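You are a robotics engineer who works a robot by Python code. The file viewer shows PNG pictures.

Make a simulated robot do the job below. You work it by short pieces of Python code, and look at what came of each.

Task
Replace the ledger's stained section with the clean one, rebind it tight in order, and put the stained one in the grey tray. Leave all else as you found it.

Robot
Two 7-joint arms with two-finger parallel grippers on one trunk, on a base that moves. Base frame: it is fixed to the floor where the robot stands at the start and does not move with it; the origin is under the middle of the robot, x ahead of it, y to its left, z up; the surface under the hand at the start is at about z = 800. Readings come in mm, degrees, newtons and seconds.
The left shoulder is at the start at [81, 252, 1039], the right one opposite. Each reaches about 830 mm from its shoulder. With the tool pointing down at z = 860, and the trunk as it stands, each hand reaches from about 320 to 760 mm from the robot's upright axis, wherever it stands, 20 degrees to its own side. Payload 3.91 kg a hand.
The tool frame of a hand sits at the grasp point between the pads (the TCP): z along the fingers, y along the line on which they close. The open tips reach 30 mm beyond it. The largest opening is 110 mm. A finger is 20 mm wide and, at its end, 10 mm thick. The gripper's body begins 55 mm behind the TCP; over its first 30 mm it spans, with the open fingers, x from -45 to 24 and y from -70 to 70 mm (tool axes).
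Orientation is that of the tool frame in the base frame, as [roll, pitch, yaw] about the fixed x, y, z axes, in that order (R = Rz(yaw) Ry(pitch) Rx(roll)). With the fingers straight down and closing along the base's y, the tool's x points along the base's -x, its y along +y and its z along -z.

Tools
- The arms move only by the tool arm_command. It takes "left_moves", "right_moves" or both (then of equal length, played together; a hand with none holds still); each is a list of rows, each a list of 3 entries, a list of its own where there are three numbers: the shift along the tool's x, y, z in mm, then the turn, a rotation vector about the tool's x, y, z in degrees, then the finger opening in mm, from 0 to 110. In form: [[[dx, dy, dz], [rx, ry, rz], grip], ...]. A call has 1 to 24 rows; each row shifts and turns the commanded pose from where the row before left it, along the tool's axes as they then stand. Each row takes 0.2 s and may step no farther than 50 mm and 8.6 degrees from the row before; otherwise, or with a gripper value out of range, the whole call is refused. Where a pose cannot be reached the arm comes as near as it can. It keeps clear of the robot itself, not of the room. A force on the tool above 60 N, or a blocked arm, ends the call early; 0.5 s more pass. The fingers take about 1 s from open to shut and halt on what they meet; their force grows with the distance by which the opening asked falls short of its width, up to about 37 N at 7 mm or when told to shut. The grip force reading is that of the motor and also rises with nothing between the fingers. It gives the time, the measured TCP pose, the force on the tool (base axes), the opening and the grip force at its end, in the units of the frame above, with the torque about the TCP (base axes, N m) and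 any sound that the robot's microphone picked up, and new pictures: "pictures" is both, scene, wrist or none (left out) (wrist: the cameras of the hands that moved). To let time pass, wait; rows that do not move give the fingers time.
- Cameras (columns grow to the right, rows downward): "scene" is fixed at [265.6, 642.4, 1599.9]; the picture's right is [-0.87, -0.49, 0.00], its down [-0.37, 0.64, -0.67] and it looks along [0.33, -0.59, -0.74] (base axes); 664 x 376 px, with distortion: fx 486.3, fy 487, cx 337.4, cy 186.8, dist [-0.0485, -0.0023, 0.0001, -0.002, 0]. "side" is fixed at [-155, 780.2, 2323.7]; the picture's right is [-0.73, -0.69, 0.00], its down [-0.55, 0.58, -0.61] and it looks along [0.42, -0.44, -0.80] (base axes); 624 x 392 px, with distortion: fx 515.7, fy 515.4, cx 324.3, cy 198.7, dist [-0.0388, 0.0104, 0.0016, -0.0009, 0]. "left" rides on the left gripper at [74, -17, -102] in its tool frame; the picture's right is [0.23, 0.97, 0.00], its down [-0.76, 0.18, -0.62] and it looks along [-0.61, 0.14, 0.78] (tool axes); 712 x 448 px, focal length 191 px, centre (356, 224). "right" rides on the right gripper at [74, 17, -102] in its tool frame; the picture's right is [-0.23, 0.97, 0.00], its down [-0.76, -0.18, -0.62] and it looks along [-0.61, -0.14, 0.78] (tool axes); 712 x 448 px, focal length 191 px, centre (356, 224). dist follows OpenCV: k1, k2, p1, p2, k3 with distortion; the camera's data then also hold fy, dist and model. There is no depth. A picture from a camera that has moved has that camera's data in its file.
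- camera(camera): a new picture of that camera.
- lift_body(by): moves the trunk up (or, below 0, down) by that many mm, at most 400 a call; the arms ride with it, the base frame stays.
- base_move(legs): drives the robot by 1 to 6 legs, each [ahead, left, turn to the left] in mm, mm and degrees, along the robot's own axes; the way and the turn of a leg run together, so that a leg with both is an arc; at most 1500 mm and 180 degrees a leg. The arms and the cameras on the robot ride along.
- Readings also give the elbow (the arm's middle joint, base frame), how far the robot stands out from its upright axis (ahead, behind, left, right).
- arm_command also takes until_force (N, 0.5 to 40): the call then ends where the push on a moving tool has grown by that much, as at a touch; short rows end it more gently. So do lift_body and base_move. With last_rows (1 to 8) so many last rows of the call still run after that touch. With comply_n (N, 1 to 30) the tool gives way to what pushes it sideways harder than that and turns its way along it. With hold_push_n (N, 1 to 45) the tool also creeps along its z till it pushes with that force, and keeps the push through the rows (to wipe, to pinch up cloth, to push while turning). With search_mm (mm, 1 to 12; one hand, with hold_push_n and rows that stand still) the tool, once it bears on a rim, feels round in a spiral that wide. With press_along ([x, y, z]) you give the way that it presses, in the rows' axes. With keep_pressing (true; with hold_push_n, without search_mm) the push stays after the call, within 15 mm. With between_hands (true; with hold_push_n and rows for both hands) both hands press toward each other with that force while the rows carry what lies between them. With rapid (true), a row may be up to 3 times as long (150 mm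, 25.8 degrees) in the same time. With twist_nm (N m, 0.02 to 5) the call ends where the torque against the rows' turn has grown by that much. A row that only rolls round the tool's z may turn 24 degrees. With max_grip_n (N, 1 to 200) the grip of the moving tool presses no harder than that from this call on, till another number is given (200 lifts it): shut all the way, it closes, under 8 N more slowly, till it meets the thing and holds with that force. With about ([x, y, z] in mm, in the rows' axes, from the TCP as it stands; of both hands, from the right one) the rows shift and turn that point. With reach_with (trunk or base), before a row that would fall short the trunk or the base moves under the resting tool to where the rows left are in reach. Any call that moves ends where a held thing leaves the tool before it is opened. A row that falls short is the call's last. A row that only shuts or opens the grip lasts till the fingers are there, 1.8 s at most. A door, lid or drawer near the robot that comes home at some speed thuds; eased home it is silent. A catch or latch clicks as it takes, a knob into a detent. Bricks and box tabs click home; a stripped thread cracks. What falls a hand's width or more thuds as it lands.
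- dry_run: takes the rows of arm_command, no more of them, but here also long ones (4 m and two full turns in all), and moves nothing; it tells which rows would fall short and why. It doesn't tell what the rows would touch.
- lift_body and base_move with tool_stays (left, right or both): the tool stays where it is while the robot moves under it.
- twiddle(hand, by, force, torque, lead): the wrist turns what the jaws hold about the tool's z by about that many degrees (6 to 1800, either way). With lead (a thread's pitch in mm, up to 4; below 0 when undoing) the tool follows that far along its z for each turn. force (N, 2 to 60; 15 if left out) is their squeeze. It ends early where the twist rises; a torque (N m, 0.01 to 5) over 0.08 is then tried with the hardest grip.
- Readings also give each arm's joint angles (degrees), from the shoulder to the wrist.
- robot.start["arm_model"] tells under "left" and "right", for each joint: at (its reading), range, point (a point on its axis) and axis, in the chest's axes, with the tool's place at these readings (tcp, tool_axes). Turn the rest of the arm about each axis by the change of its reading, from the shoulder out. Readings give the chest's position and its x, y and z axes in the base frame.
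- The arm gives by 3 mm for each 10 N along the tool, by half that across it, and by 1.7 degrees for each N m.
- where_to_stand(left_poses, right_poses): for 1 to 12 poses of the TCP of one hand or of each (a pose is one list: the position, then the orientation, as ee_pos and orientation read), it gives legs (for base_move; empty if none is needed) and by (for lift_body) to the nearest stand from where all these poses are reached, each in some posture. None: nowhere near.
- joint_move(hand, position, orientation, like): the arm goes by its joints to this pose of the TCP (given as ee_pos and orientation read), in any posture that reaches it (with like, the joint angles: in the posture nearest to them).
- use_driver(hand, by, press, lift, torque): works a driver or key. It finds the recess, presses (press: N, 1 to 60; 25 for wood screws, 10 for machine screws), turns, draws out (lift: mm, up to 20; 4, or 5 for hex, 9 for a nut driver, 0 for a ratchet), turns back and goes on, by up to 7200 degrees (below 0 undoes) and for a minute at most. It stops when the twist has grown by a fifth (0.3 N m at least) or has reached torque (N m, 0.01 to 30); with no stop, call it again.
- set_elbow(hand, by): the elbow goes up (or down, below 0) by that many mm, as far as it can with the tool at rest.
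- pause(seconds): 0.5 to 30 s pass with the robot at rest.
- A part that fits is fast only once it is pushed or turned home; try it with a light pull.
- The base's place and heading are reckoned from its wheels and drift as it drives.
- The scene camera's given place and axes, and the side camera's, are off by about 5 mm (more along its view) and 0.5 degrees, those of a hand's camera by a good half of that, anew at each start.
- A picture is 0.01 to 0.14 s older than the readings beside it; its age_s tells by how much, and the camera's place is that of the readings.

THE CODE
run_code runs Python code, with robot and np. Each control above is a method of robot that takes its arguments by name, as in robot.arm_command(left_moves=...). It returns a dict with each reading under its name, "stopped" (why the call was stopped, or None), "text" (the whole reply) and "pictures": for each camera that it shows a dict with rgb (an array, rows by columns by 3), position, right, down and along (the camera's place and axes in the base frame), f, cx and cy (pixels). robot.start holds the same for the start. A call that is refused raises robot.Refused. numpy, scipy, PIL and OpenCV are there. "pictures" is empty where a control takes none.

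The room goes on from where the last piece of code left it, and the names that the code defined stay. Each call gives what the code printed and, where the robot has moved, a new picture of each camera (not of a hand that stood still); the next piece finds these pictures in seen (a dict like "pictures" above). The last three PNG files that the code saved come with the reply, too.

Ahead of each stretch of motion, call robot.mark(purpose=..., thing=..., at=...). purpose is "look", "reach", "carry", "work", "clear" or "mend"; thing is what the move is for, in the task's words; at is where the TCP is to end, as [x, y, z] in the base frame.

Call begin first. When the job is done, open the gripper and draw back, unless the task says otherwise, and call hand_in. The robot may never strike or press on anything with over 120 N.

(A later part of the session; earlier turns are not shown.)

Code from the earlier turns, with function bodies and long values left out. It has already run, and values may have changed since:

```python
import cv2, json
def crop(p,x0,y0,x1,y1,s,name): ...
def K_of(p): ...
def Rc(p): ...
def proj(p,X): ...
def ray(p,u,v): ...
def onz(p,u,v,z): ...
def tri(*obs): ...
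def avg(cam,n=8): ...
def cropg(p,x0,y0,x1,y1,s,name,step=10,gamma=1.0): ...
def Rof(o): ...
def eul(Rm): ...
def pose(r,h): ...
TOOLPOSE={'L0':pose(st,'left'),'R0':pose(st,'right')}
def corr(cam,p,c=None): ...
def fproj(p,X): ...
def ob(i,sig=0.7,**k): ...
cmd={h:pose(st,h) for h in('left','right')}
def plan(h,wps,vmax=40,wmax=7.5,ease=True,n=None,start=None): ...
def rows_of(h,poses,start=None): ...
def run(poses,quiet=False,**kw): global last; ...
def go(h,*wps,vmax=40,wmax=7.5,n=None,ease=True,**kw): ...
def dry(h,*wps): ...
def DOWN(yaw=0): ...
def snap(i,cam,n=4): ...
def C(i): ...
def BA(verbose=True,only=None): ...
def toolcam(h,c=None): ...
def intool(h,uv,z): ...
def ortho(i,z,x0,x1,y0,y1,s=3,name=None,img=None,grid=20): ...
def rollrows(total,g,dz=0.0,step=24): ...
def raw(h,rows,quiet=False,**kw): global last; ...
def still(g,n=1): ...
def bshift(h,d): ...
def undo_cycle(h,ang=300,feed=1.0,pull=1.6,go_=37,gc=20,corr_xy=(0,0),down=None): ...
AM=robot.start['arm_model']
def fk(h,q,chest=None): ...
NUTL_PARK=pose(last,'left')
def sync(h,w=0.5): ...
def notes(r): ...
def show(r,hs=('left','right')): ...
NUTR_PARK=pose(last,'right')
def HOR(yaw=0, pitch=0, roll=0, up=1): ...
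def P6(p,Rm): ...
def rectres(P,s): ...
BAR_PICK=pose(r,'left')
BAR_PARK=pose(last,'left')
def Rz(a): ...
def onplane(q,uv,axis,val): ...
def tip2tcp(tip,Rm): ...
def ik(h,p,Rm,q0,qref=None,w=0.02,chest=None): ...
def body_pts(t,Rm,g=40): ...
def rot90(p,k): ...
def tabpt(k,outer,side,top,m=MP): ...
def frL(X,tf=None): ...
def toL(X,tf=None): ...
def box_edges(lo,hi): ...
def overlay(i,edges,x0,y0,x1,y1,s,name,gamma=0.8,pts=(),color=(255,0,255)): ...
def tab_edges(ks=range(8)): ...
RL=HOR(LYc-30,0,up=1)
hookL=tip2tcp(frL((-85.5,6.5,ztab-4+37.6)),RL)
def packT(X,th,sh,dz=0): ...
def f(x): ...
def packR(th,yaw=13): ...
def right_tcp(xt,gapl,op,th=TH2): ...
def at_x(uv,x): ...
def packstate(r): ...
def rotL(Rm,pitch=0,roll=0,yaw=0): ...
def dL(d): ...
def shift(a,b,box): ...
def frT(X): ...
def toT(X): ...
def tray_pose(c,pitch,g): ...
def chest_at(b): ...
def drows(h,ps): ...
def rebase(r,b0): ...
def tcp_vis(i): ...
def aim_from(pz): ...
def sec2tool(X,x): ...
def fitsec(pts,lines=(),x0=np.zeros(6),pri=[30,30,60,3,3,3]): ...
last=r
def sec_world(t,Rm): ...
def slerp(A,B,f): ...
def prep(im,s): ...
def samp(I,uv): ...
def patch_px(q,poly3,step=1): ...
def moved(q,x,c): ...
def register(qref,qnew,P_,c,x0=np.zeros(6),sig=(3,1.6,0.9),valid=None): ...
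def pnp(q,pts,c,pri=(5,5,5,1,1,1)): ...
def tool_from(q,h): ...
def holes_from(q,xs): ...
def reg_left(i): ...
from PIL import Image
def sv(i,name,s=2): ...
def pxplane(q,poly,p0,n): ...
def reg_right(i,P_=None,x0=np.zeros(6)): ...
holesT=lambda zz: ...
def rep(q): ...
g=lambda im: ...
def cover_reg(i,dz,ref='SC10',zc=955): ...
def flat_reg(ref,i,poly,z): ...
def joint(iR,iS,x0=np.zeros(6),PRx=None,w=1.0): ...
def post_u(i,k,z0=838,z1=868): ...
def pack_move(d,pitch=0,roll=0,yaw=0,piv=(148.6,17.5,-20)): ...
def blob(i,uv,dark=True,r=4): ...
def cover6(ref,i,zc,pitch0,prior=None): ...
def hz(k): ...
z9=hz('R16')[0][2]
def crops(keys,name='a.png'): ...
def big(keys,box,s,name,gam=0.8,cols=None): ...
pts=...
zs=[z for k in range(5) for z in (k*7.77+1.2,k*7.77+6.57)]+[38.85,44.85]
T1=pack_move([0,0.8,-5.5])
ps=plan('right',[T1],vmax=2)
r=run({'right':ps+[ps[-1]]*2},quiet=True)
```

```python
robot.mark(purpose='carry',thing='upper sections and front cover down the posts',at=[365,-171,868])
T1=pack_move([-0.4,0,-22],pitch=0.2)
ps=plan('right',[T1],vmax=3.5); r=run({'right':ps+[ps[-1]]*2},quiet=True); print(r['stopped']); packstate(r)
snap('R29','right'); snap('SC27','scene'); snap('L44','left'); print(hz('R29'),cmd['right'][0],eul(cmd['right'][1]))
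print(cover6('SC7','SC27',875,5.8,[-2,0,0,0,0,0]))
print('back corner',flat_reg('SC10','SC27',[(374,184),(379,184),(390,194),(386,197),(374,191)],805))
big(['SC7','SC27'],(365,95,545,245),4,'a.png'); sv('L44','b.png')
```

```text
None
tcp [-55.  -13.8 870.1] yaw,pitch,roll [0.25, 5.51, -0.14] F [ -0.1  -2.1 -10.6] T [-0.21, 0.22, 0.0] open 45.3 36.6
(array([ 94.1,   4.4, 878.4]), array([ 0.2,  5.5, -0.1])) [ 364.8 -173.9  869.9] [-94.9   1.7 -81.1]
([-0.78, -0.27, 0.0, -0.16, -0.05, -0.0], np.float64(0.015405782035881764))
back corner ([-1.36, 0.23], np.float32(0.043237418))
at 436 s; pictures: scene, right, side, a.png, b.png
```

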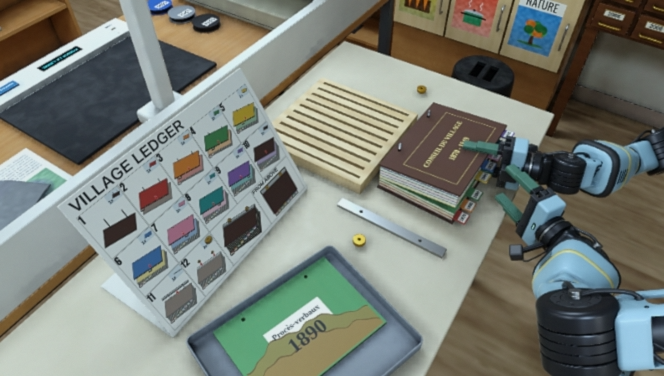

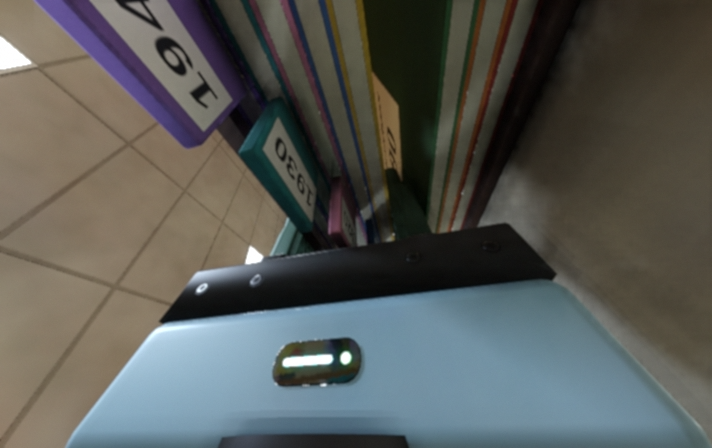

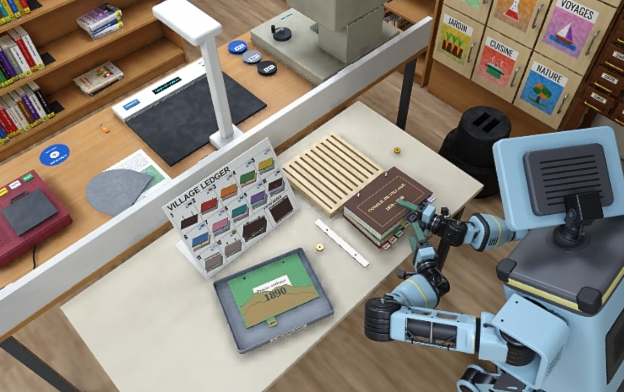

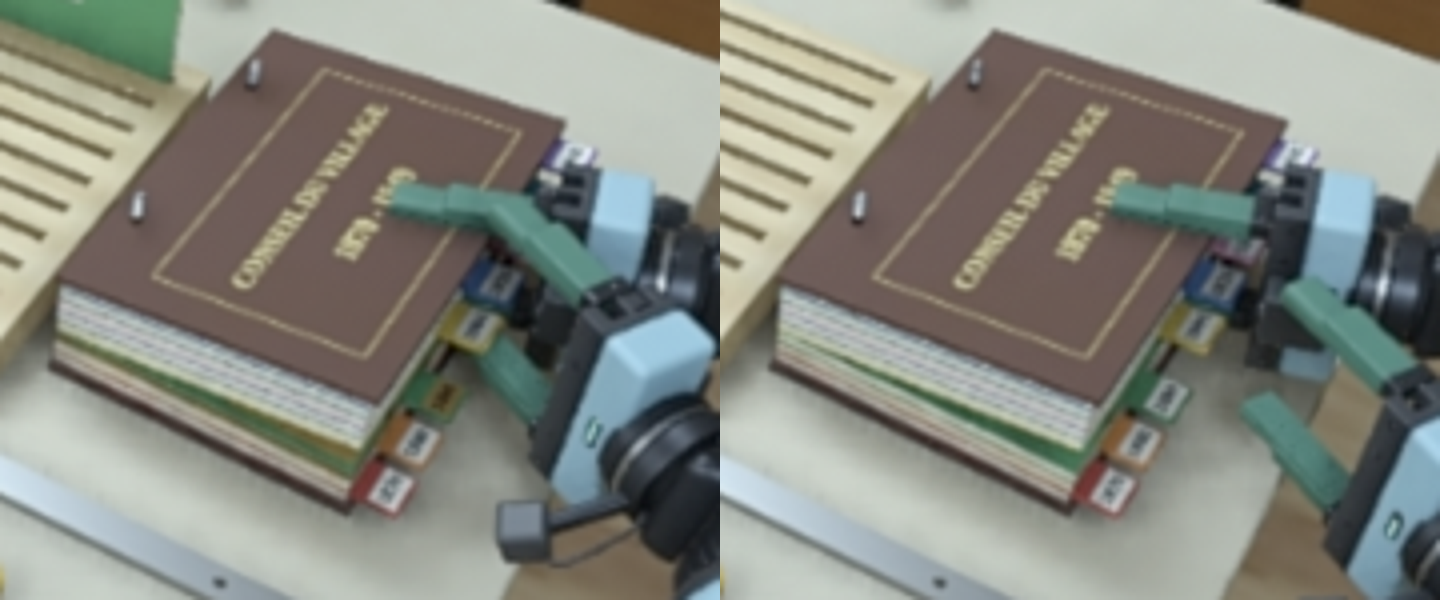

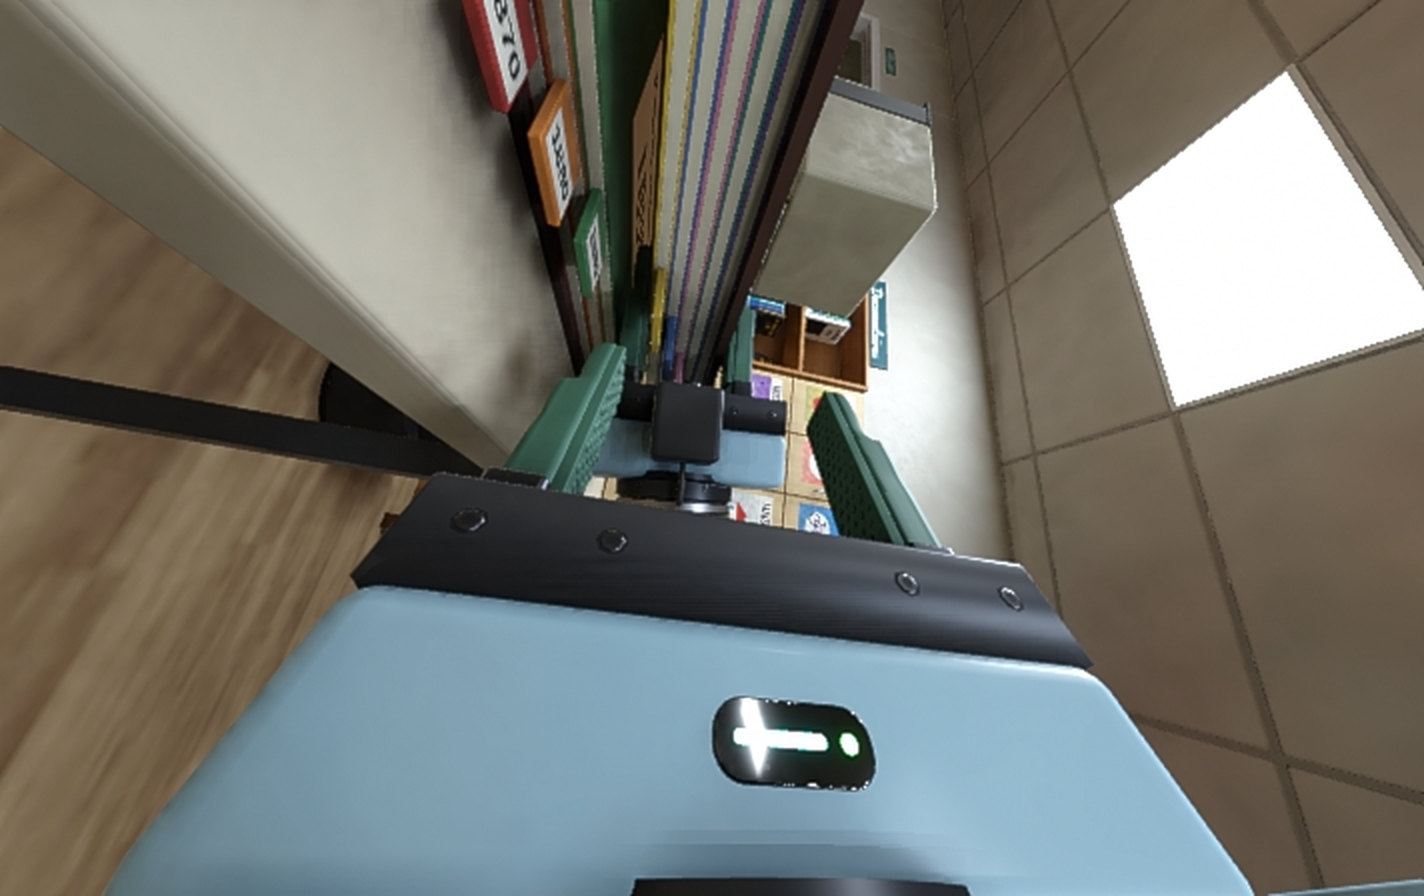

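```python
for k in ['L16','L17','L18','L19','L20','L21','L44']: print(k,TOOLPOSE[k][0],eul(TOOLPOSE[k][1]),toL(tool_from(C(k),'left')[0]))
q=C('L44'); c=pose(last,'left')[0]
Ptabs=np.vstack([patch_px(C('L22'),frL([tabpt(k,0,1,1),tabpt(k,1,1,1),tabpt(k,1,-1,1),tabpt(k,0,-1,1)])+np.array([0,0,0]))[0] for k in (0,1)])
x,e,a=register(C('L22'),q,Ptabs,c,x0=[0,-3,0,0,0,0]); print(x,e,a)
# overlay: yellow tab model at 5.6 deg, in the drifted frame
im=Image.fromarray((np.clip(q['rgb']/255,0,1)**0.7*255).astype(np.uint8)).crop((270,70,380,220)).resize((880,1200),Image.BICUBIC)
from PIL import ImageDraw
d=ImageDraw.Draw(im); off=np.array([-0.5,3.2,0])
def pl(X,col):
    uv=(fproj(q,X)-[269.5,69.5])*8; d.line([tuple(u) for u in uv],fill=col,width=1)
for k,th in ((1,0),(2,0),(3,5.6),(4,5.6)):
    for top in (1,-1):
        X=np.array([tabpt(k,0,1,top),tabpt(k,1,1,top),tabpt(k,1,-1,top),tabpt(k,0,-1,top)])
        if th: X=packT(X,th,0)
        pl(frL(X)+off,(255,0,0))
    if k==3: print(X)
im.save('a.png'); print(cmd['left'][0],eul(cmd['left'][1]))
```

```text
L16 [ 276.2 -102.3  867.6] [89.8 -0.1 55.2] [-150.7   48.   868.5]
L17 [ 313.7 -131.7  866.3] [89.8 -0.1 55.8] [-110.1   21.3  868.6]
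L18 [ 313.1 -130.3  885.9] [90.3  0.2 55.7] [-111.    21.2  886.4]
L19 [ 314.7 -131.   890.2] [90.3  0.2 55.7] [-110.6   22.8  891.9]
L20 [ 314.7 -131.1  890.2] [90.3  0.1 55.7] [-110.6   22.7  892.1]
L21 [ 314.5 -129.5  884.4] [89.8 -0.  55.9] [-109.9   22.1  885.3]
L44 [263.3 -93.3 886.7] [90.7  0.1 55.9] [-163.    55.1  887.6]
[ 0.9 -3.3  0.3 -0.3 -0.4 -0.2] 0.0548418 0.29799202
[[ -74.5   29.3  849.9]
 [-101.2   29.3  852.5]
 [-101.2    1.6  852.5]
 [ -74.5    1.6  849.9]]
[264.9 -94.6 886. ] [90.   0.  55.7]
at 436 s; pictures: a.png
```

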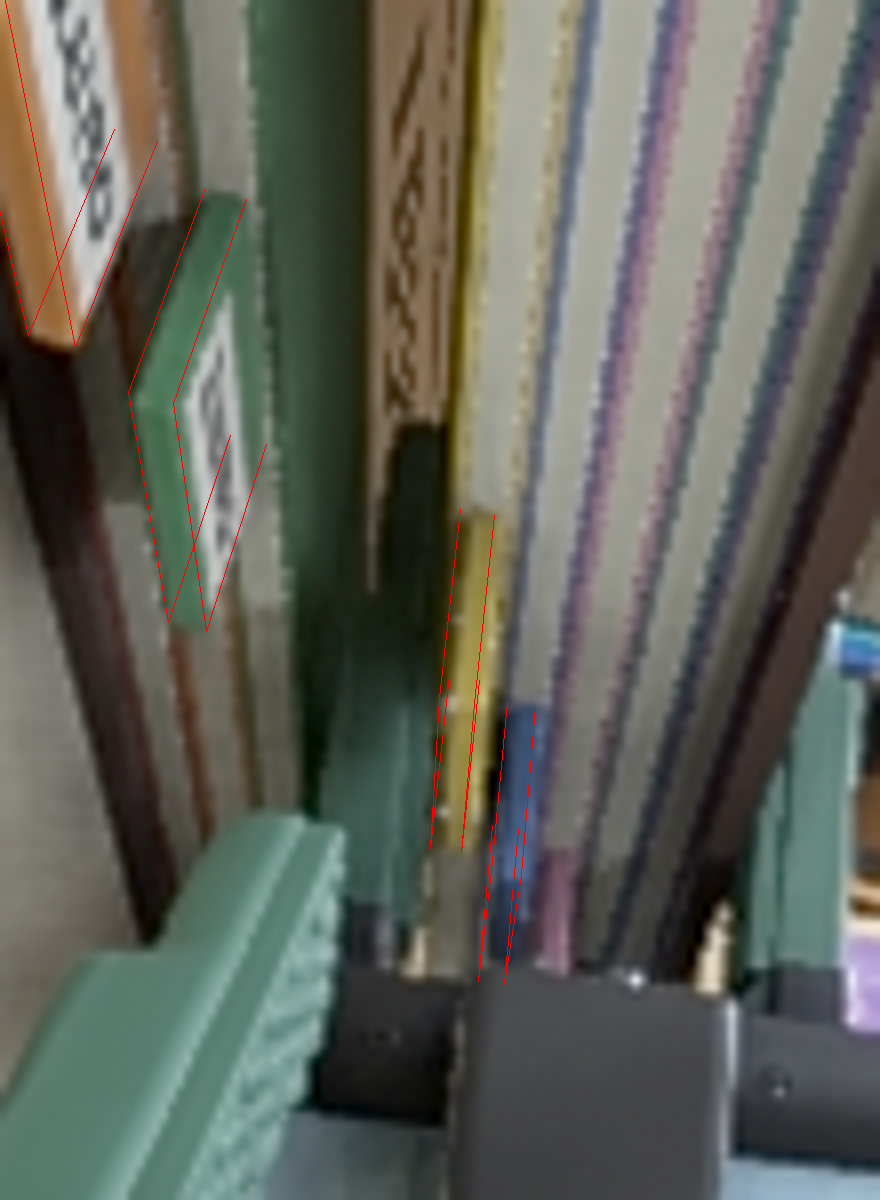

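```python
robot.mark(purpose='reach',thing='yellow 1900 tab, to support the upper sections',at=[313,-128,891])
pH=hookL+np.array([-0.3,3.2,0]); pin=np.r_[pH[:2],884.3]
ps=plan('left',[(pin,RL,76)],vmax=14)+plan('left',[(np.r_[pH[:2],891.2],RL,76)],vmax=3,start=(pin,RL))
print(drows('left',ps))
r=run({'left':ps+[ps[-1]]*2}); print(r.get('left_mean force')); packstate(r)
snap('L45','left'); big(['L20','L45'],(250,0,480,230),3,'a.png',gam=0.7)
print(right_tcp(-31,0.5,53,6.1),right_tcp(-110,0.5,53,6.1),cmd['right'][0])
```

```text
every row is in reach
t 439.6 stopped None []
  left [310.9, -128.9, 891.5] [91.1, 0.2, 55.9] F [-0.9, 0.2, -4.9] T [0.05, 0.19, -0.02] open 76.1 2.2 q [104.8, 24.6, -122.0, 107.1, -40.5, -62.4, 34.6]
   >> left joints allow a turn about the tool's z of: [220.0, -300.0]
[-0.68, 0.28, -5.18]
tcp [-54.8 -13.7 870.4] yaw,pitch,roll [0.29, 5.89, 0.18] F [ 0.2 -1.7 -9.3] T [-0.13, 0.39, -0.05] open 45.3 37.3
[ 365.5 -174.3  872.4] [ 285.8 -186.6  880.8] [ 364.8 -173.9  869.9]
at 441 s; pictures: scene, left, side, a.png
```

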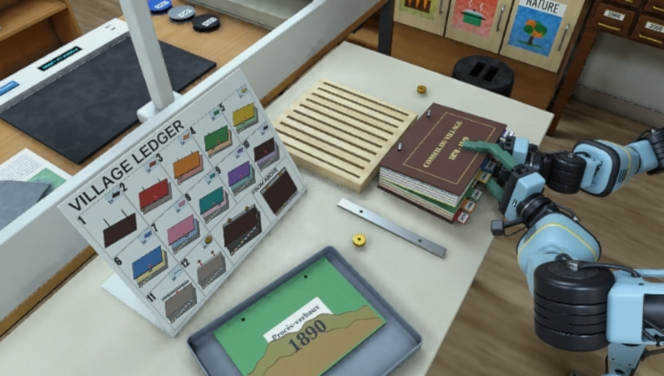

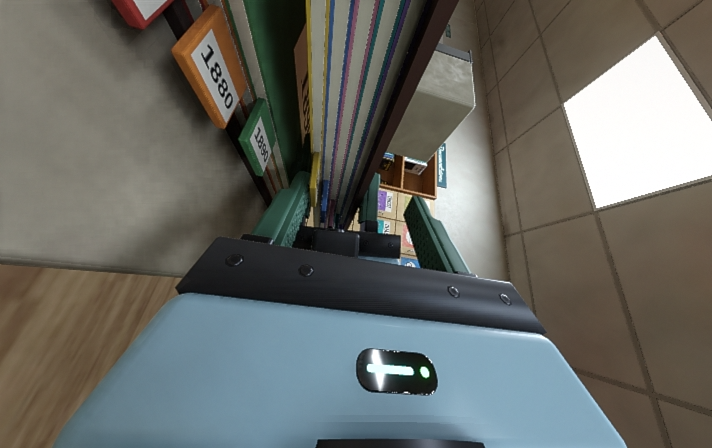

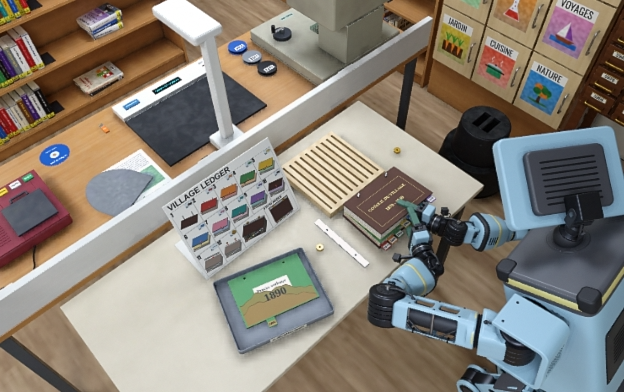

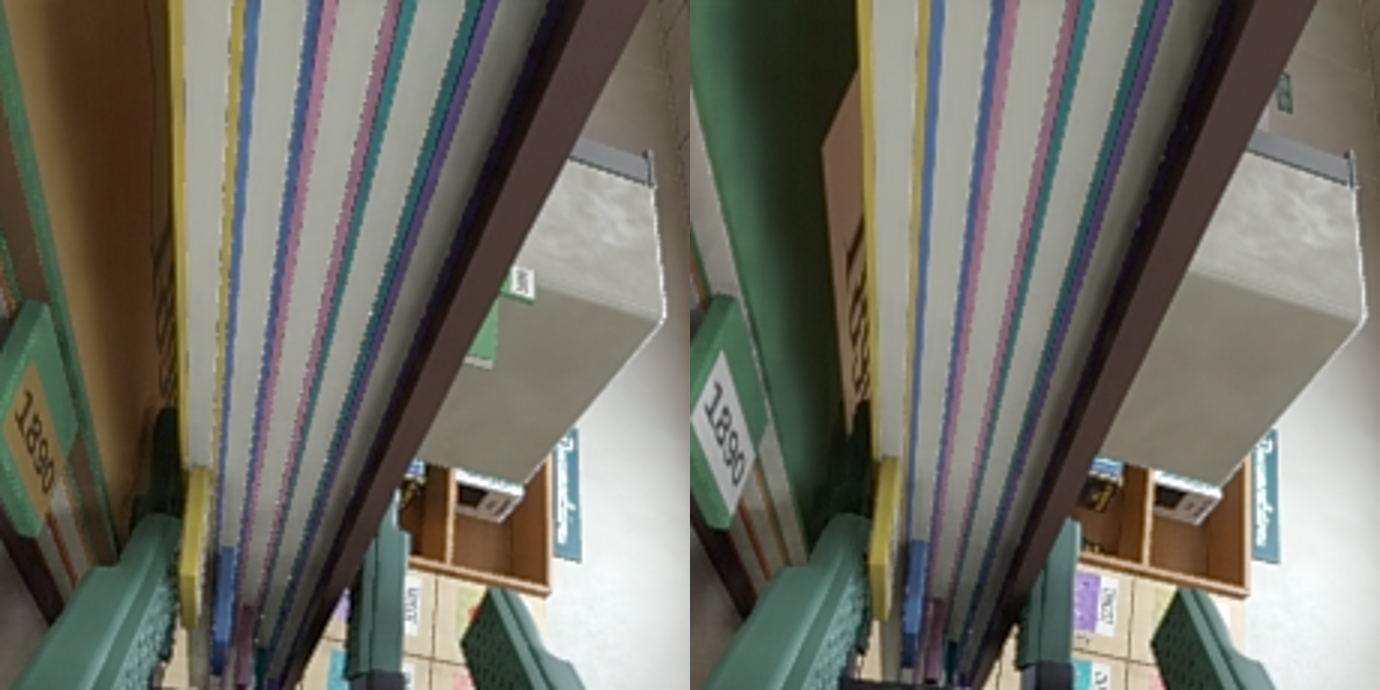

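```python
robot.mark(purpose='clear',thing='upper sections and front cover',at=[283,-184,880])
p,Rm=cmd['right']; R6=rotL(packR(6.0),yaw=0.2); p1=p+[0,-0.3,2.2]
ps=[(p+[0,0,0.4],slerp(Rm,R6,0.5) if False else R6,53),(p1,R6,53),(p1,R6,53)]
r=run({'right':ps+[ps[-1]]}); print(r.get('right_mean force'),r['left_wrist_force'],r['left_ee_pos'])
F=np.array(r.get('right_mean force') or r['right_wrist_force'])
if np.linalg.norm(F)<3:
    ps=plan('right',[(p1-80*R6[:,2],R6,53)],vmax=14); r=run({'right':ps+[ps[-1]]}); print(r['left_wrist_force'],r['left_ee_pos'])
snap('L46','left'); snap('SC28','scene'); big(['SC27','SC28'],(365,95,545,245),4,'a.png')
```

```text
t 443.2 stopped None []
  right [365.4, -171.7, 872.5] [-95.9, 1.2, -81.1] F [0.2, 0.0, -0.7] T [0.03, 0.01, 0.03] open 53.4 0.0 q [51.3, 14.2, -51.9, 98.8, -41.6, -48.5, -21.5]
   >> right joints allow a turn about the tool's z of: [100.0, -230.0]
[0.24, 0.05, 2.49] [0.2, 0.0, -7.9] [310.9, -128.9, 891.9]
t 445.1 stopped None []
  right [287.7, -184.2, 882.4] [-95.9, 1.3, -81.0] F [-0.1, 0.1, -0.4] T [-0.02, 0.0, 0.02] open 53.4 0.1 q [42.1, 18.9, -53.3, 114.7, -44.6, -55.2, -24.9]
   >> right joints allow a turn about the tool's z of: [110.0, -230.0]
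[0.4, -0.2, -7.6] [310.9, -128.8, 891.8]
at 445 s; pictures: scene, right, side, a.png
```

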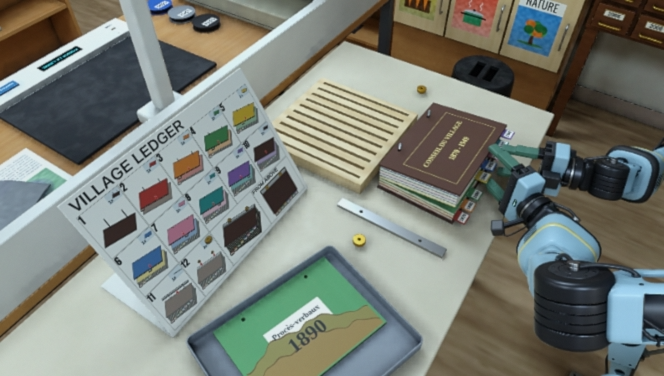

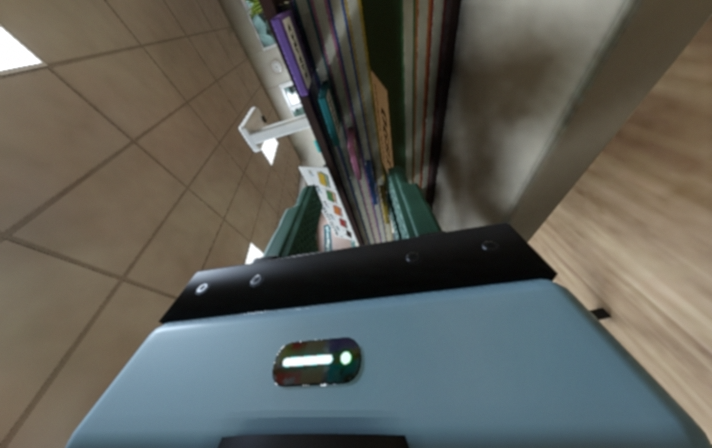

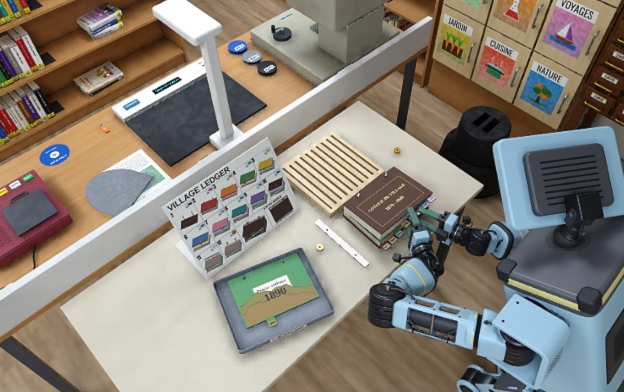

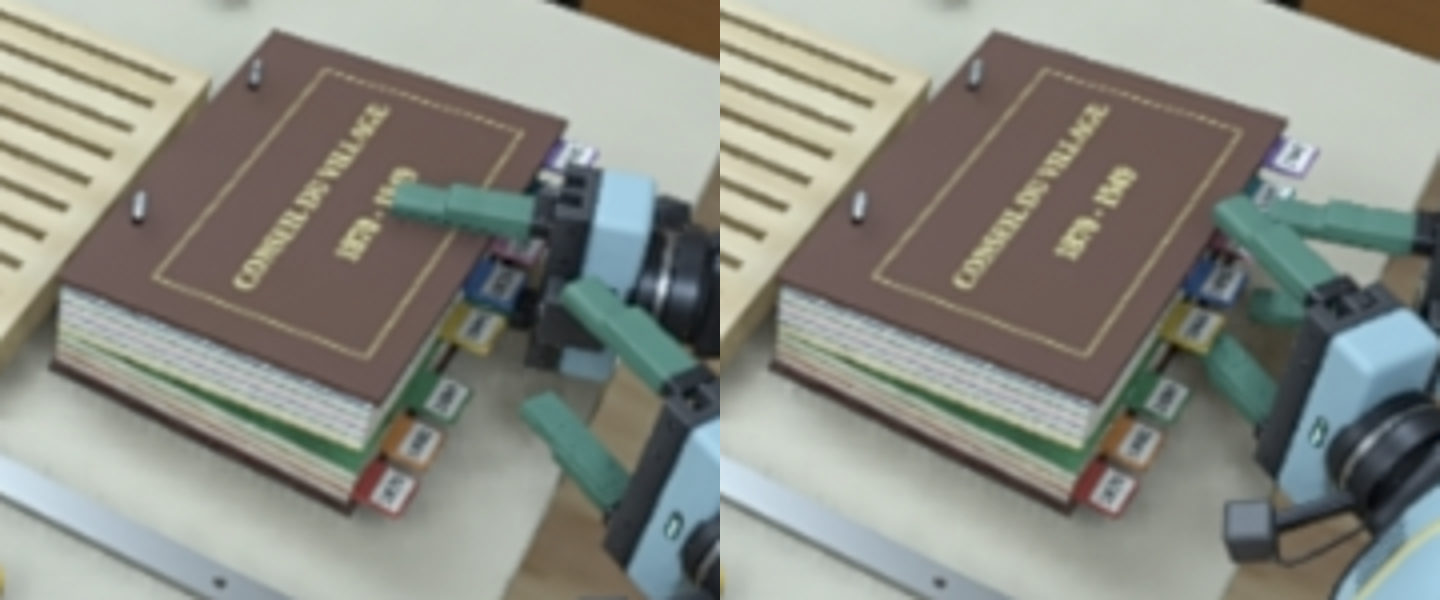

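```python
robot.mark(purpose='carry',thing='upper sections down flat',at=[311,-129,866])
p,Rm=cmd['left']; pr,Rr=cmd['right']
psr=plan('right',[(pr-35*Rr[:,2]+[0,-10,5],Rr,53)],vmax=12)
psl=[(p,Rm,76)]+plan('left',[(np.r_[p[:2],865.8],Rm,76)],vmax=4)
r=run({'left':psl+[psl[-1]]*2,'right':psr}); print(r.get('left_mean force'))
if abs(r['left_wrist_force'][2])<2:
    robot.mark(purpose='clear',thing='yellow 1900 tab',at=[272,-103,868])
    p,Rm=cmd['left']; r=go('left',(p-48*Rm[:,2]+[0,0,1],Rm,76),vmax=16)
snap('L47','left'); snap('SC29','scene'); big(['SC4','SC29'],(365,95,545,245),4,'a.png'); big(['L11','L12'],(200,0,560,300),2,'b.png')
```

```text
t 448.2 stopped None []
  left [312.2, -128.3, 863.9] [90.7, 0.0, 55.8] F [-0.3, 0.4, -0.1] T [0.0, -0.01, -0.01] open 75.7 0.2 q [101.3, 23.6, -122.1, 103.3, -44.2, -62.3, 36.4]
  right [252.9, -199.5, 889.0] [-95.9, 1.3, -81.1] F [-0.1, 0.4, -0.6] T [0.01, 0.02, -0.01] open 53.4 0.3 q [38.6, 23.0, -54.2, 122.3, -45.5, -58.3, -25.4]
   >> left joints allow a turn about the tool's z of: [220.0, -300.0]
   >> right joints allow a turn about the tool's z of: [110.0, -220.0]
[0.21, -0.06, -0.35]
t 449.6 stopped None []
  left [272.3, -101.8, 867.6] [90.7, 0.0, 55.8] F [-0.1, -0.3, -0.1] T [-0.01, -0.01, 0.0] open 75.7 0.1 q [100.6, 28.9, -124.5, 112.0, -47.1, -66.6, 33.9]
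   >> left joints allow a turn about the tool's z of: [220.0, -310.0]
at 450 s; pictures: scene, right, left, side, a.png, b.png
```

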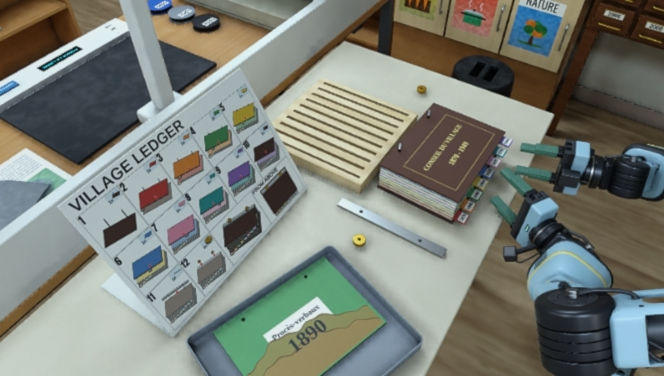

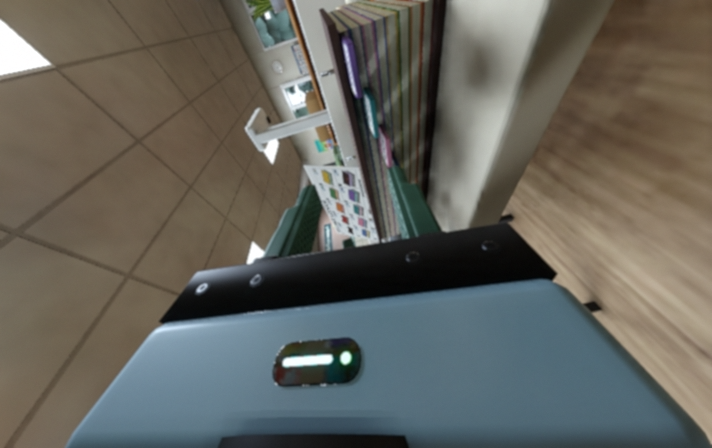

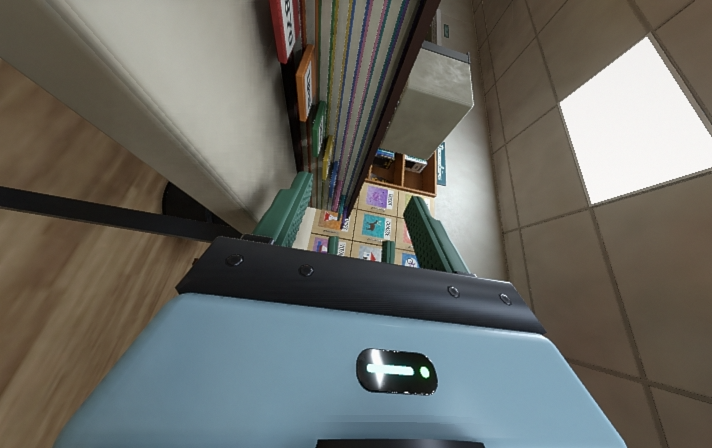

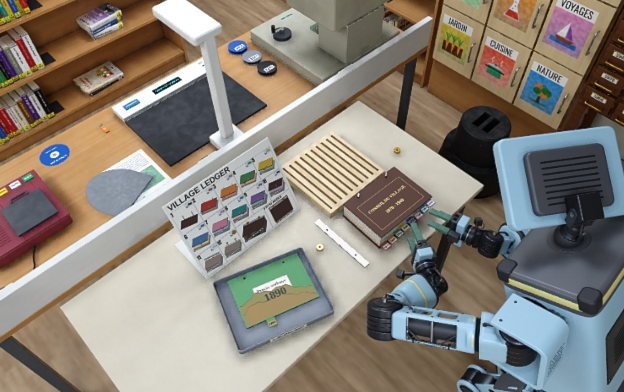

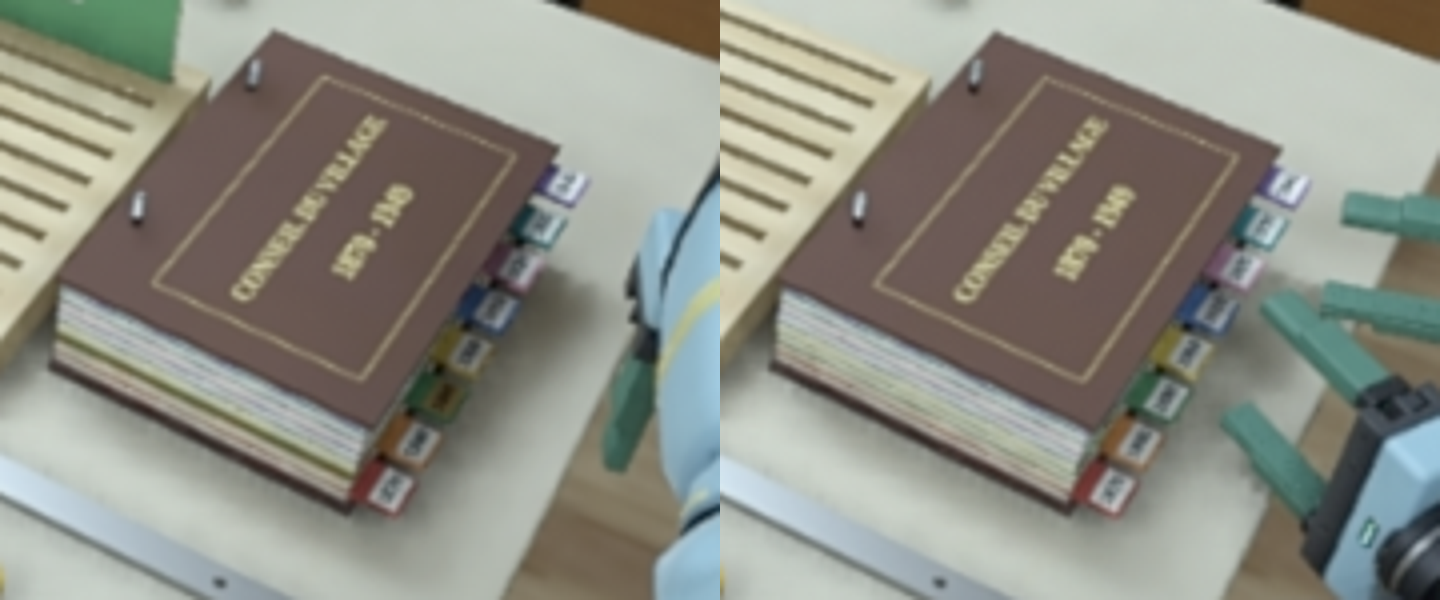

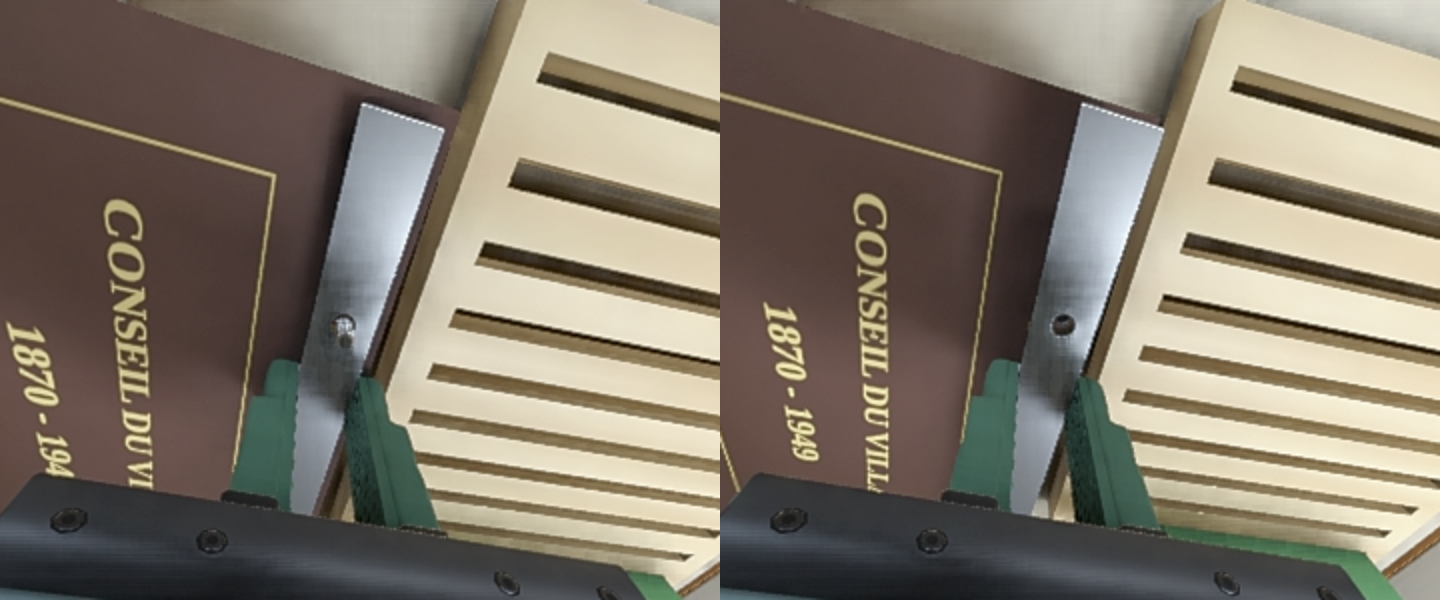

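```python
for h in ('left','right'): print(h,[j['range'] for j in robot.start['arm_model'][h]['joints']] if 'joints' in robot.start['arm_model'][h] else robot.start['arm_model'][h].keys())
print(BAR_PARK,BAR_PICK,NUTL_PARK,NUTR_PARK)
print(last['text'])
print(robot.start['text'][:900])
for k in ['L%d'%i for i in range(16)]+['R%d'%i for i in range(12)]: print(k,TOOLPOSE[k][0] if k in TOOLPOSE else None,eul(TOOLPOSE[k][1]) if k in TOOLPOSE else None)
```

```text
left dict_keys(['at', 'range', 'point', 'axis', 'slides', 'tcp', 'tool_axes'])
right dict_keys(['at', 'range', 'point', 'axis', 'slides', 'tcp', 'tool_axes'])
(array([420.7,  51.2, 832.1]), array([[-1. ,  0.1, -0. ],
       [ 0.1,  1. , -0. ],
       [ 0. , -0. , -1. ]])) (array([ 516.1, -126.2,  907.6]), array([[ 0.1,  1. , -0. ],
       [ 1. , -0.1,  0. ],
       [ 0. , -0. , -1. ]])) (array([499.1, 117. , 832.2]), array([[-1., -0.,  0.],
       [-0.,  1., -0.],
       [ 0., -0., -1.]])) (array([ 589.3, -419.3,  836. ]), array([[ 0.1, -1. ,  0. ],
       [-1. , -0.1, -0. ],
       [ 0. , -0. , -1. ]]))
t: 449.6
left_ee_pos: [272.3, -101.8, 867.6]
left_orientation: [90.7, 0.0, 55.8]
left_wrist_force: [-0.1, -0.3, -0.1]
left_torque: [-0.01, -0.01, 0.0]
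left_opening: 75.7
left_grip_force: 0.1
left_joint angles: [100.6, 28.9, -124.5, 112.0, -47.1, -66.6, 33.9]
left_elbow: [120.8, 261.3, 1046.9]
right_ee_pos: [252.9, -199.5, 889.1]
right_orientation: [-95.9, 1.2, -81.1]
right_wrist_force: [-0.3, -0.6, 0.0]
right_torque: [0.0, 0.0, -0.01]
right_opening: 53.4
right_grip_force: 0.1
right_joint angles: [38.5, 23.0, -54.3, 122.1, -45.6, -58.1, -25.2]
right_elbow: [-82.5, -490.0, 835.8]
left joints allow a turn about the tool's z of: [220.0, -310.0]
trunk travel left (down, up): [-404.0, 110.0]
robot x, y, heading: [-227.8, -128.8, 0.1]
stands out: [533.0, 289.0, 466.0, 432.0]
chest position: [-184.8, -130.4, 1149.3]
chest axes: [[0.8961, -0.0003, -0.4438], [0.0003, 1.0, 0.0], [0.4438, -0.0001, 0.8961]]
t: 0.0
left_ee_pos: [499.5, 4.3, 1002.4]
left_orientation: [-180.0, -0.1, -180.0]
left_wrist_force: [0.5, -0.6, -0.8]
left_torque: [-0.01, -0.01, -0.02]
left_opening: 109.9
left_grip_force: 0.1
left_joint angles: [125.8, 8.1, -65.6, 85.9, 90.5, -114.8, 78.5]
left_elbow: [412.1, 271.5, 1063.4]
right_ee_pos: [428.8, -415.5, 1042.5]
right_orientation: [-179.9, 0.0, -179.9]
right_wrist_force: [-0.3, -0.8, 0.0]
right_torque: [0.01, -0.04, 0.0]
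right_opening: 109.9
right_grip_force: 0.1
right_joint angles: [20.9, 119.9, 26.6, 106.4, 121.2, -92.1, 27.3]
right_elbow: [145.1, -532.3, 1207.0]
trunk travel left (down, up): [-300.0, 214.0]
robot x, y, heading: [-3.1, 0.3, -0.1]
stands out: [544.0, 316.0, 342.0, 613.0]
chest position: [64.4, 1.0, 1049.6]
chest axes: [[0.8328, 0.0, -0.5536], [0.0, 1.0, 0.0], [0.5536, 0.0, 0.8328]]
L0 [ 499.5    4.3 1002.4] [-180.    -0.1 -180. ]
L1 [514.4 -95.  950. ] [-180.    -0.3  177.2]
L2 [516.7 -95.1 913.6] [180.    0.  177.1]
L3 [515.6 -95.9 913.7] [ 179.8    0.  -110.2]
L4 [516.1 -96.3 915.4] [-179.8   -0.3 -108.8]
L5 [517.9 -95.7 922.2] [-179.9   -0.1 -108.3]
L6 [499.3 117.4 849. ] [-179.9    0.  -179.9]
L7 [502.9  90.2 941.1] [180.   -0.2 134.9]
L8 [503.4  90.9 940. ] [180.   -0.2 135.1]
L9 [ 510.6 -126.6  951.7] [-179.8    0.    88.5]
L10 [ 517.8 -126.1  908.1] [-179.7   -0.1   85.2]
L11 [ 516.1 -126.2  907.6] [-179.7   -0.1   85.2]
L12 [ 513.3 -125.6  931.1] [-179.7   -0.2   85.2]
L13 [420.7  51.2 832.1] [-179.9   -0.1  177. ]
L14 [438.3 109.3 966.8] [179.6   0.1 109.8]
L15 [207.6 -20.4 964.7] [179.8   0.  109.7]
R0 [ 428.8 -415.5 1042.5] [-179.9    0.  -179.9]
R1 [ 430.3 -415.7 1043.3] [-179.9    0.  -179.9]
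R2 [ 430.1 -415.4 1042.7] [-179.9    0.  -179.9]
R3 [ 506.7 -234.9  954.3] [-179.9    0.2   80. ]
R4 [ 505.4 -236.2  918.9] [179.8   0.   80. ]
R5 [ 506.4 -236.4  918.7] [179.9   0.1  20. ]
R6 [ 506.5 -235.3  925.5] [180.    0.   20.1]
R7 [ 558.4 -419.7  950.6] [-179.9    0.1  -85.7]
R8 [ 325.2 -550.1  949.4] [-179.8    0.1  -85.8]
R9 [ 261.9 -187.4  880.5] [-94.4  -0.1 -81.8]
R10 [ 261.9 -187.7  880.7] [-94.4   0.  -81.8]
R11 [ 262.3 -187.7  880.5] [-94.4   0.  -81.8]
at 450 s; pictures: none, as the robot has not moved
```

```python
for h in ('left','right'): print(h,np.array(AM[h]['range']).round(0).tolist())
def dryseq(h,wps,sh,vmax=120,wmax=30):
    ps=plan(h,[(np.array(w[0],float)-sh,)+tuple(w[1:]) for w in wps],vmax=vmax,wmax=wmax,ease=False)
    if len(ps)>24: ps=plan(h,[(np.array(w[0],float)-sh,)+tuple(w[1:]) for w in wps],vmax=vmax,wmax=wmax,ease=False,n=24)
    return robot.dry_run(**{h+'_moves':rows_of(h,ps)})['text']
for sh in ([200,0,0],[200,0,-100],[200,80,0],[200,80,-100]):
    sh=np.array(sh,float); print('shift',sh)
    print(' L bar',dryseq('left',[(cmd['left'][0]+sh+[-20,60,110],slerp(cmd['left'][1],DOWN(-3),0.4)),((421,51,930),DOWN(-3)),((421,51,832),DOWN(-3)),((470,0,950),DOWN(-50)),((516,-126,950),DOWN(-95)),((516,-126,907),DOWN(-95))],sh))
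    print(' R nut',dryseq('right',[(cmd['right'][0]+sh+[0,-100,90],slerp(cmd['right'][1],DOWN(95),0.4)),((589,-419,930),DOWN(95)),((589,-419,836),DOWN(95)),((560,-350,960),DOWN(140)),((505,-238,950),DOWN(200)),((505,-238,920),DOWN(100)),((505,-238,920),DOWN(0)),((505,-238,920),DOWN(-100))],sh))
print(robot.where_to_stand(left_poses=[[421,51,832,180,0,177],[516,-126,907,180,0,85],[499,117,832,180,0,180],[516,-98,914,180,0,180]],right_poses=[[589,-419,836,180,0,-85],[505,-238,914,180,0,180]]))
```

```text
left [[-66.0, 170.0], [-23.0, 147.0], [-147.0, 147.0], [2.0, 144.0], [-164.0, 164.0], [-115.0, 115.0], [-172.0, 172.0]]
right [[-66.0, 170.0], [-23.0, 147.0], [-147.0, 147.0], [2.0, 144.0], [-164.0, 164.0], [-115.0, 115.0], [-172.0, 172.0]]
shift [200.   0.   0.]
 L bar every row is in reach
 R nut every row is in reach
shift [ 200.    0. -100.]
 L bar every row is in reach
 R nut every row is in reach
shift [200.  80.   0.]
 L bar every row is in reach
 R nut every row is in reach
shift [ 200.   80. -100.]
 L bar every row is in reach
 R nut every row is in reach
{'stopped': None, 'text': 'legs: [[225.0, 0.0, 0.0]]\nby: -100.0', 'legs': [[225.0, 0.0, 0.0]], 'by': -100.0, 'pictures': {}}
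at 450 s; pictures: scene, side
```

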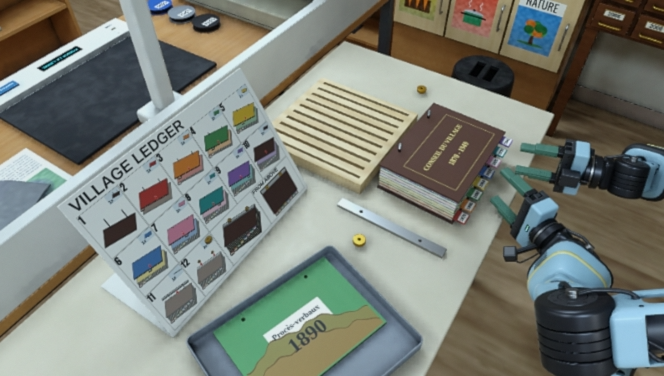

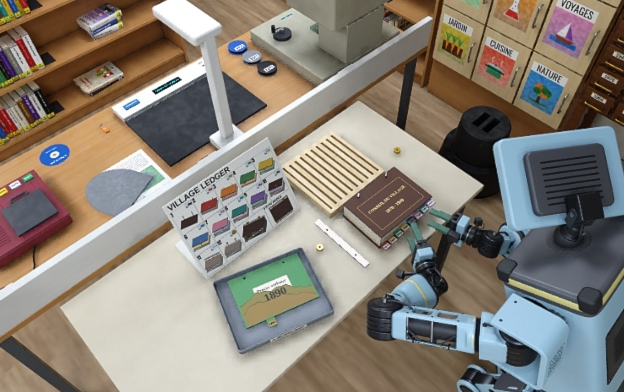

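```python
cp0=np.array(last['chest position']); ca0=np.array(last['chest axes']).T
def simpath(h,wps,sh,dz=0,q0=None,show_=True):
    ch=(cp0+np.array(sh,float),ca0); q=np.array(q0 if q0 is not None else last[h+'_joint angles'],float); mid=np.array(AM[h]['range']).mean(1)
    cur=(cmd[h][0]+np.array(sh,float),cmd[h][1]); out=[]
    for w in wps:
        for p,Rm,_ in plan(h,[w],vmax=60,wmax=15,ease=False,start=cur):
            q,e=ik(h,p,Rm,q,qref=0.93*q+0.07*mid,w=0.05,chest=ch)
        cur=(np.array(w[0],float),w[1]); out.append((q.copy(),e))
        if show_: print('   ',np.round(w[0]),q.round(0),round(e,1),'elbow',fk(h,q,ch)[2][3].round(0))
    return out
for sh in ([200,0,0],[200,0,-100],[200,70,0]):
    sh=np.array(sh,float); print('shift',sh)
    simpath('left',[((421,51,960),DOWN(-3)),((421,51,832),DOWN(-3)),((516,-126,907),DOWN(-95)),((499,117,832),DOWN(0)),((516,-98,920),DOWN(71)),((516,-98,920),DOWN(-80)),((516,-98,920),DOWN(-229))],sh)
    print()
    simpath('right',[((520,-419,980),DOWN(20)),((589,-419,836),DOWN(95)),((505,-238,920),DOWN(200)),((505,-238,920),DOWN(50)),((505,-238,920),DOWN(-100))],sh)
```

```text
shift [200.   0.   0.]
    [421  51 960] [  89.   37.  -54.  115.   77. -115.   65.] 0.0 elbow [ 290.  302. 1026.]
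    [421  51 832] [  74.   37.  -58.  111.   60. -104.   58.] 0.0 elbow [252. 302. 964.]
    [ 516 -126  907] [  95.    5.  -64.   75.   62. -105.  -34.] 0.0 elbow [ 348.  124. 1029.]
    [499 117 832] [  67.   29.  -36.   94.   47. -111.   36.] 0.0 elbow [247. 270. 931.]
    [516 -98 920] [  88.    5.  -51.   79.   51. -115.  127.] 0.0 elbow [335. 125. 997.]
    [516 -98 920] [  92.    7.  -58.   79.   59. -111.  -21.] 0.0 elbow [ 343.  140. 1016.]
    [516 -98 920] [  98.   11.  -67.   79.   68. -104. -167.] 0.0 elbow [ 352.  155. 1046.]

    [ 520 -419  980] [  87.  -23.   39.   86.  -57. -115.  -61.] 49.2 elbow [ 319. -270. 1009.]
    [ 589 -419  836] [  76.  -11.   26.   66.  -28. -109. -115.] 0.0 elbow [ 303. -331.  950.]
    [ 505 -238  920] [  86.   17.  -52.   90.   58. -115. -144.] 0.0 elbow [ 324. -459.  994.]
    [ 505 -238  920] [  86.   17.  -52.   90.   58. -115.    6.] 0.0 elbow [ 324. -459.  994.]
    [ 505 -238  920] [  86.   17.  -52.   90.   58. -115.  156.] 0.0 elbow [ 324. -459.  994.]
shift [ 200.    0. -100.]
    [421  51 960] [ 109.   38.  -61.  112.   94. -115.   70.] 0.0 elbow [ 310.  307. 1018.]
    [421  51 832] [  92.   40.  -63.  115.   77. -107.   66.] 0.0 elbow [286. 316. 940.]
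    [ 516 -126  907] [ 106.    5.  -63.   75.   72. -111.  -31.] 0.0 elbow [364. 122. 994.]
    [499 117 832] [  83.   36.  -45.   98.   65. -115.   45.] 0.0 elbow [280. 300. 904.]
    [516 -98 920] [ 105.    8.  -60.   78.   71. -115.  134.] 0.0 elbow [363. 141. 989.]
    [516 -98 920] [ 105.    8.  -60.   78.   71. -115.  -17.] 0.0 elbow [363. 141. 989.]
    [516 -98 920] [ 106.    9.  -62.   78.   74. -113. -165.] 0.0 elbow [364. 145. 997.]

    [ 520 -419  980] [ 126.  -23.   82.   66.  -95. -115.  -65.] 52.3 elbow [ 346. -280. 1096.]
    [ 589 -419  836] [  90.  -20.   41.   71.  -50. -114. -126.] 0.0 elbow [ 330. -290.  919.]
    [ 505 -238  920] [ 104.   20.  -60.   89.   77. -115. -137.] 0.0 elbow [ 350. -474.  986.]
    [ 505 -238  920] [ 104.   20.  -60.   89.   77. -115.   13.] 0.0 elbow [ 350. -474.  986.]
    [ 505 -238  920] [ 104.   20.  -60.   89.   77. -115.  163.] 0.0 elbow [ 350. -474.  986.]
shift [200.  70.   0.]
    [421  51 960] [  92.   26.  -59.  111.   75. -115.   72.] 0.0 elbow [ 322.  316. 1027.]
    [421  51 832] [  78.   27.  -63.  107.   59. -105.   65.] 0.0 elbow [283. 319. 959.]
    [ 516 -126  907] [  97.   -7.  -66.   62.   60. -103.  -34.] 0.0 elbow [ 346.  126. 1044.]
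    [499 117 832] [  68.   20.  -37.   92.   41. -114.   40.] 0.0 elbow [263. 286. 917.]
    [516 -98 920] [  87.   -8.  -47.   68.   41. -115.  124.] 0.0 elbow [ 329.  122. 1001.]
    [516 -98 920] [  92.   -5.  -56.   68.   51. -111.  -22.] 0.0 elbow [ 340.  139. 1020.]
    [516 -98 920] [  98.   -1.  -67.   68.   64. -104. -167.] 0.0 elbow [ 353.  157. 1049.]

    [ 520 -419  980] [  90.   46.  -43.   89.   69. -115.   10.] 0.1 elbow [ 262. -538. 1050.]
    [ 589 -419  836] [ 86.  36. -51.  63.  59. -95. -77.] 0.0 elbow [ 288. -487. 1013.]
    [ 505 -238  920] [  90.   31.  -58.   95.   68. -108. -146.] 0.0 elbow [ 309. -460. 1024.]
    [ 505 -238  920] [  84.   27.  -48.   95.   61. -115.    1.] 0.0 elbow [ 304. -441.  994.]
    [ 505 -238  920] [  84.   27.  -48.   95.   61. -115.  151.] 0.0 elbow [ 304. -441.  994.]
at 450 s; pictures: none, as the robot has not moved
```

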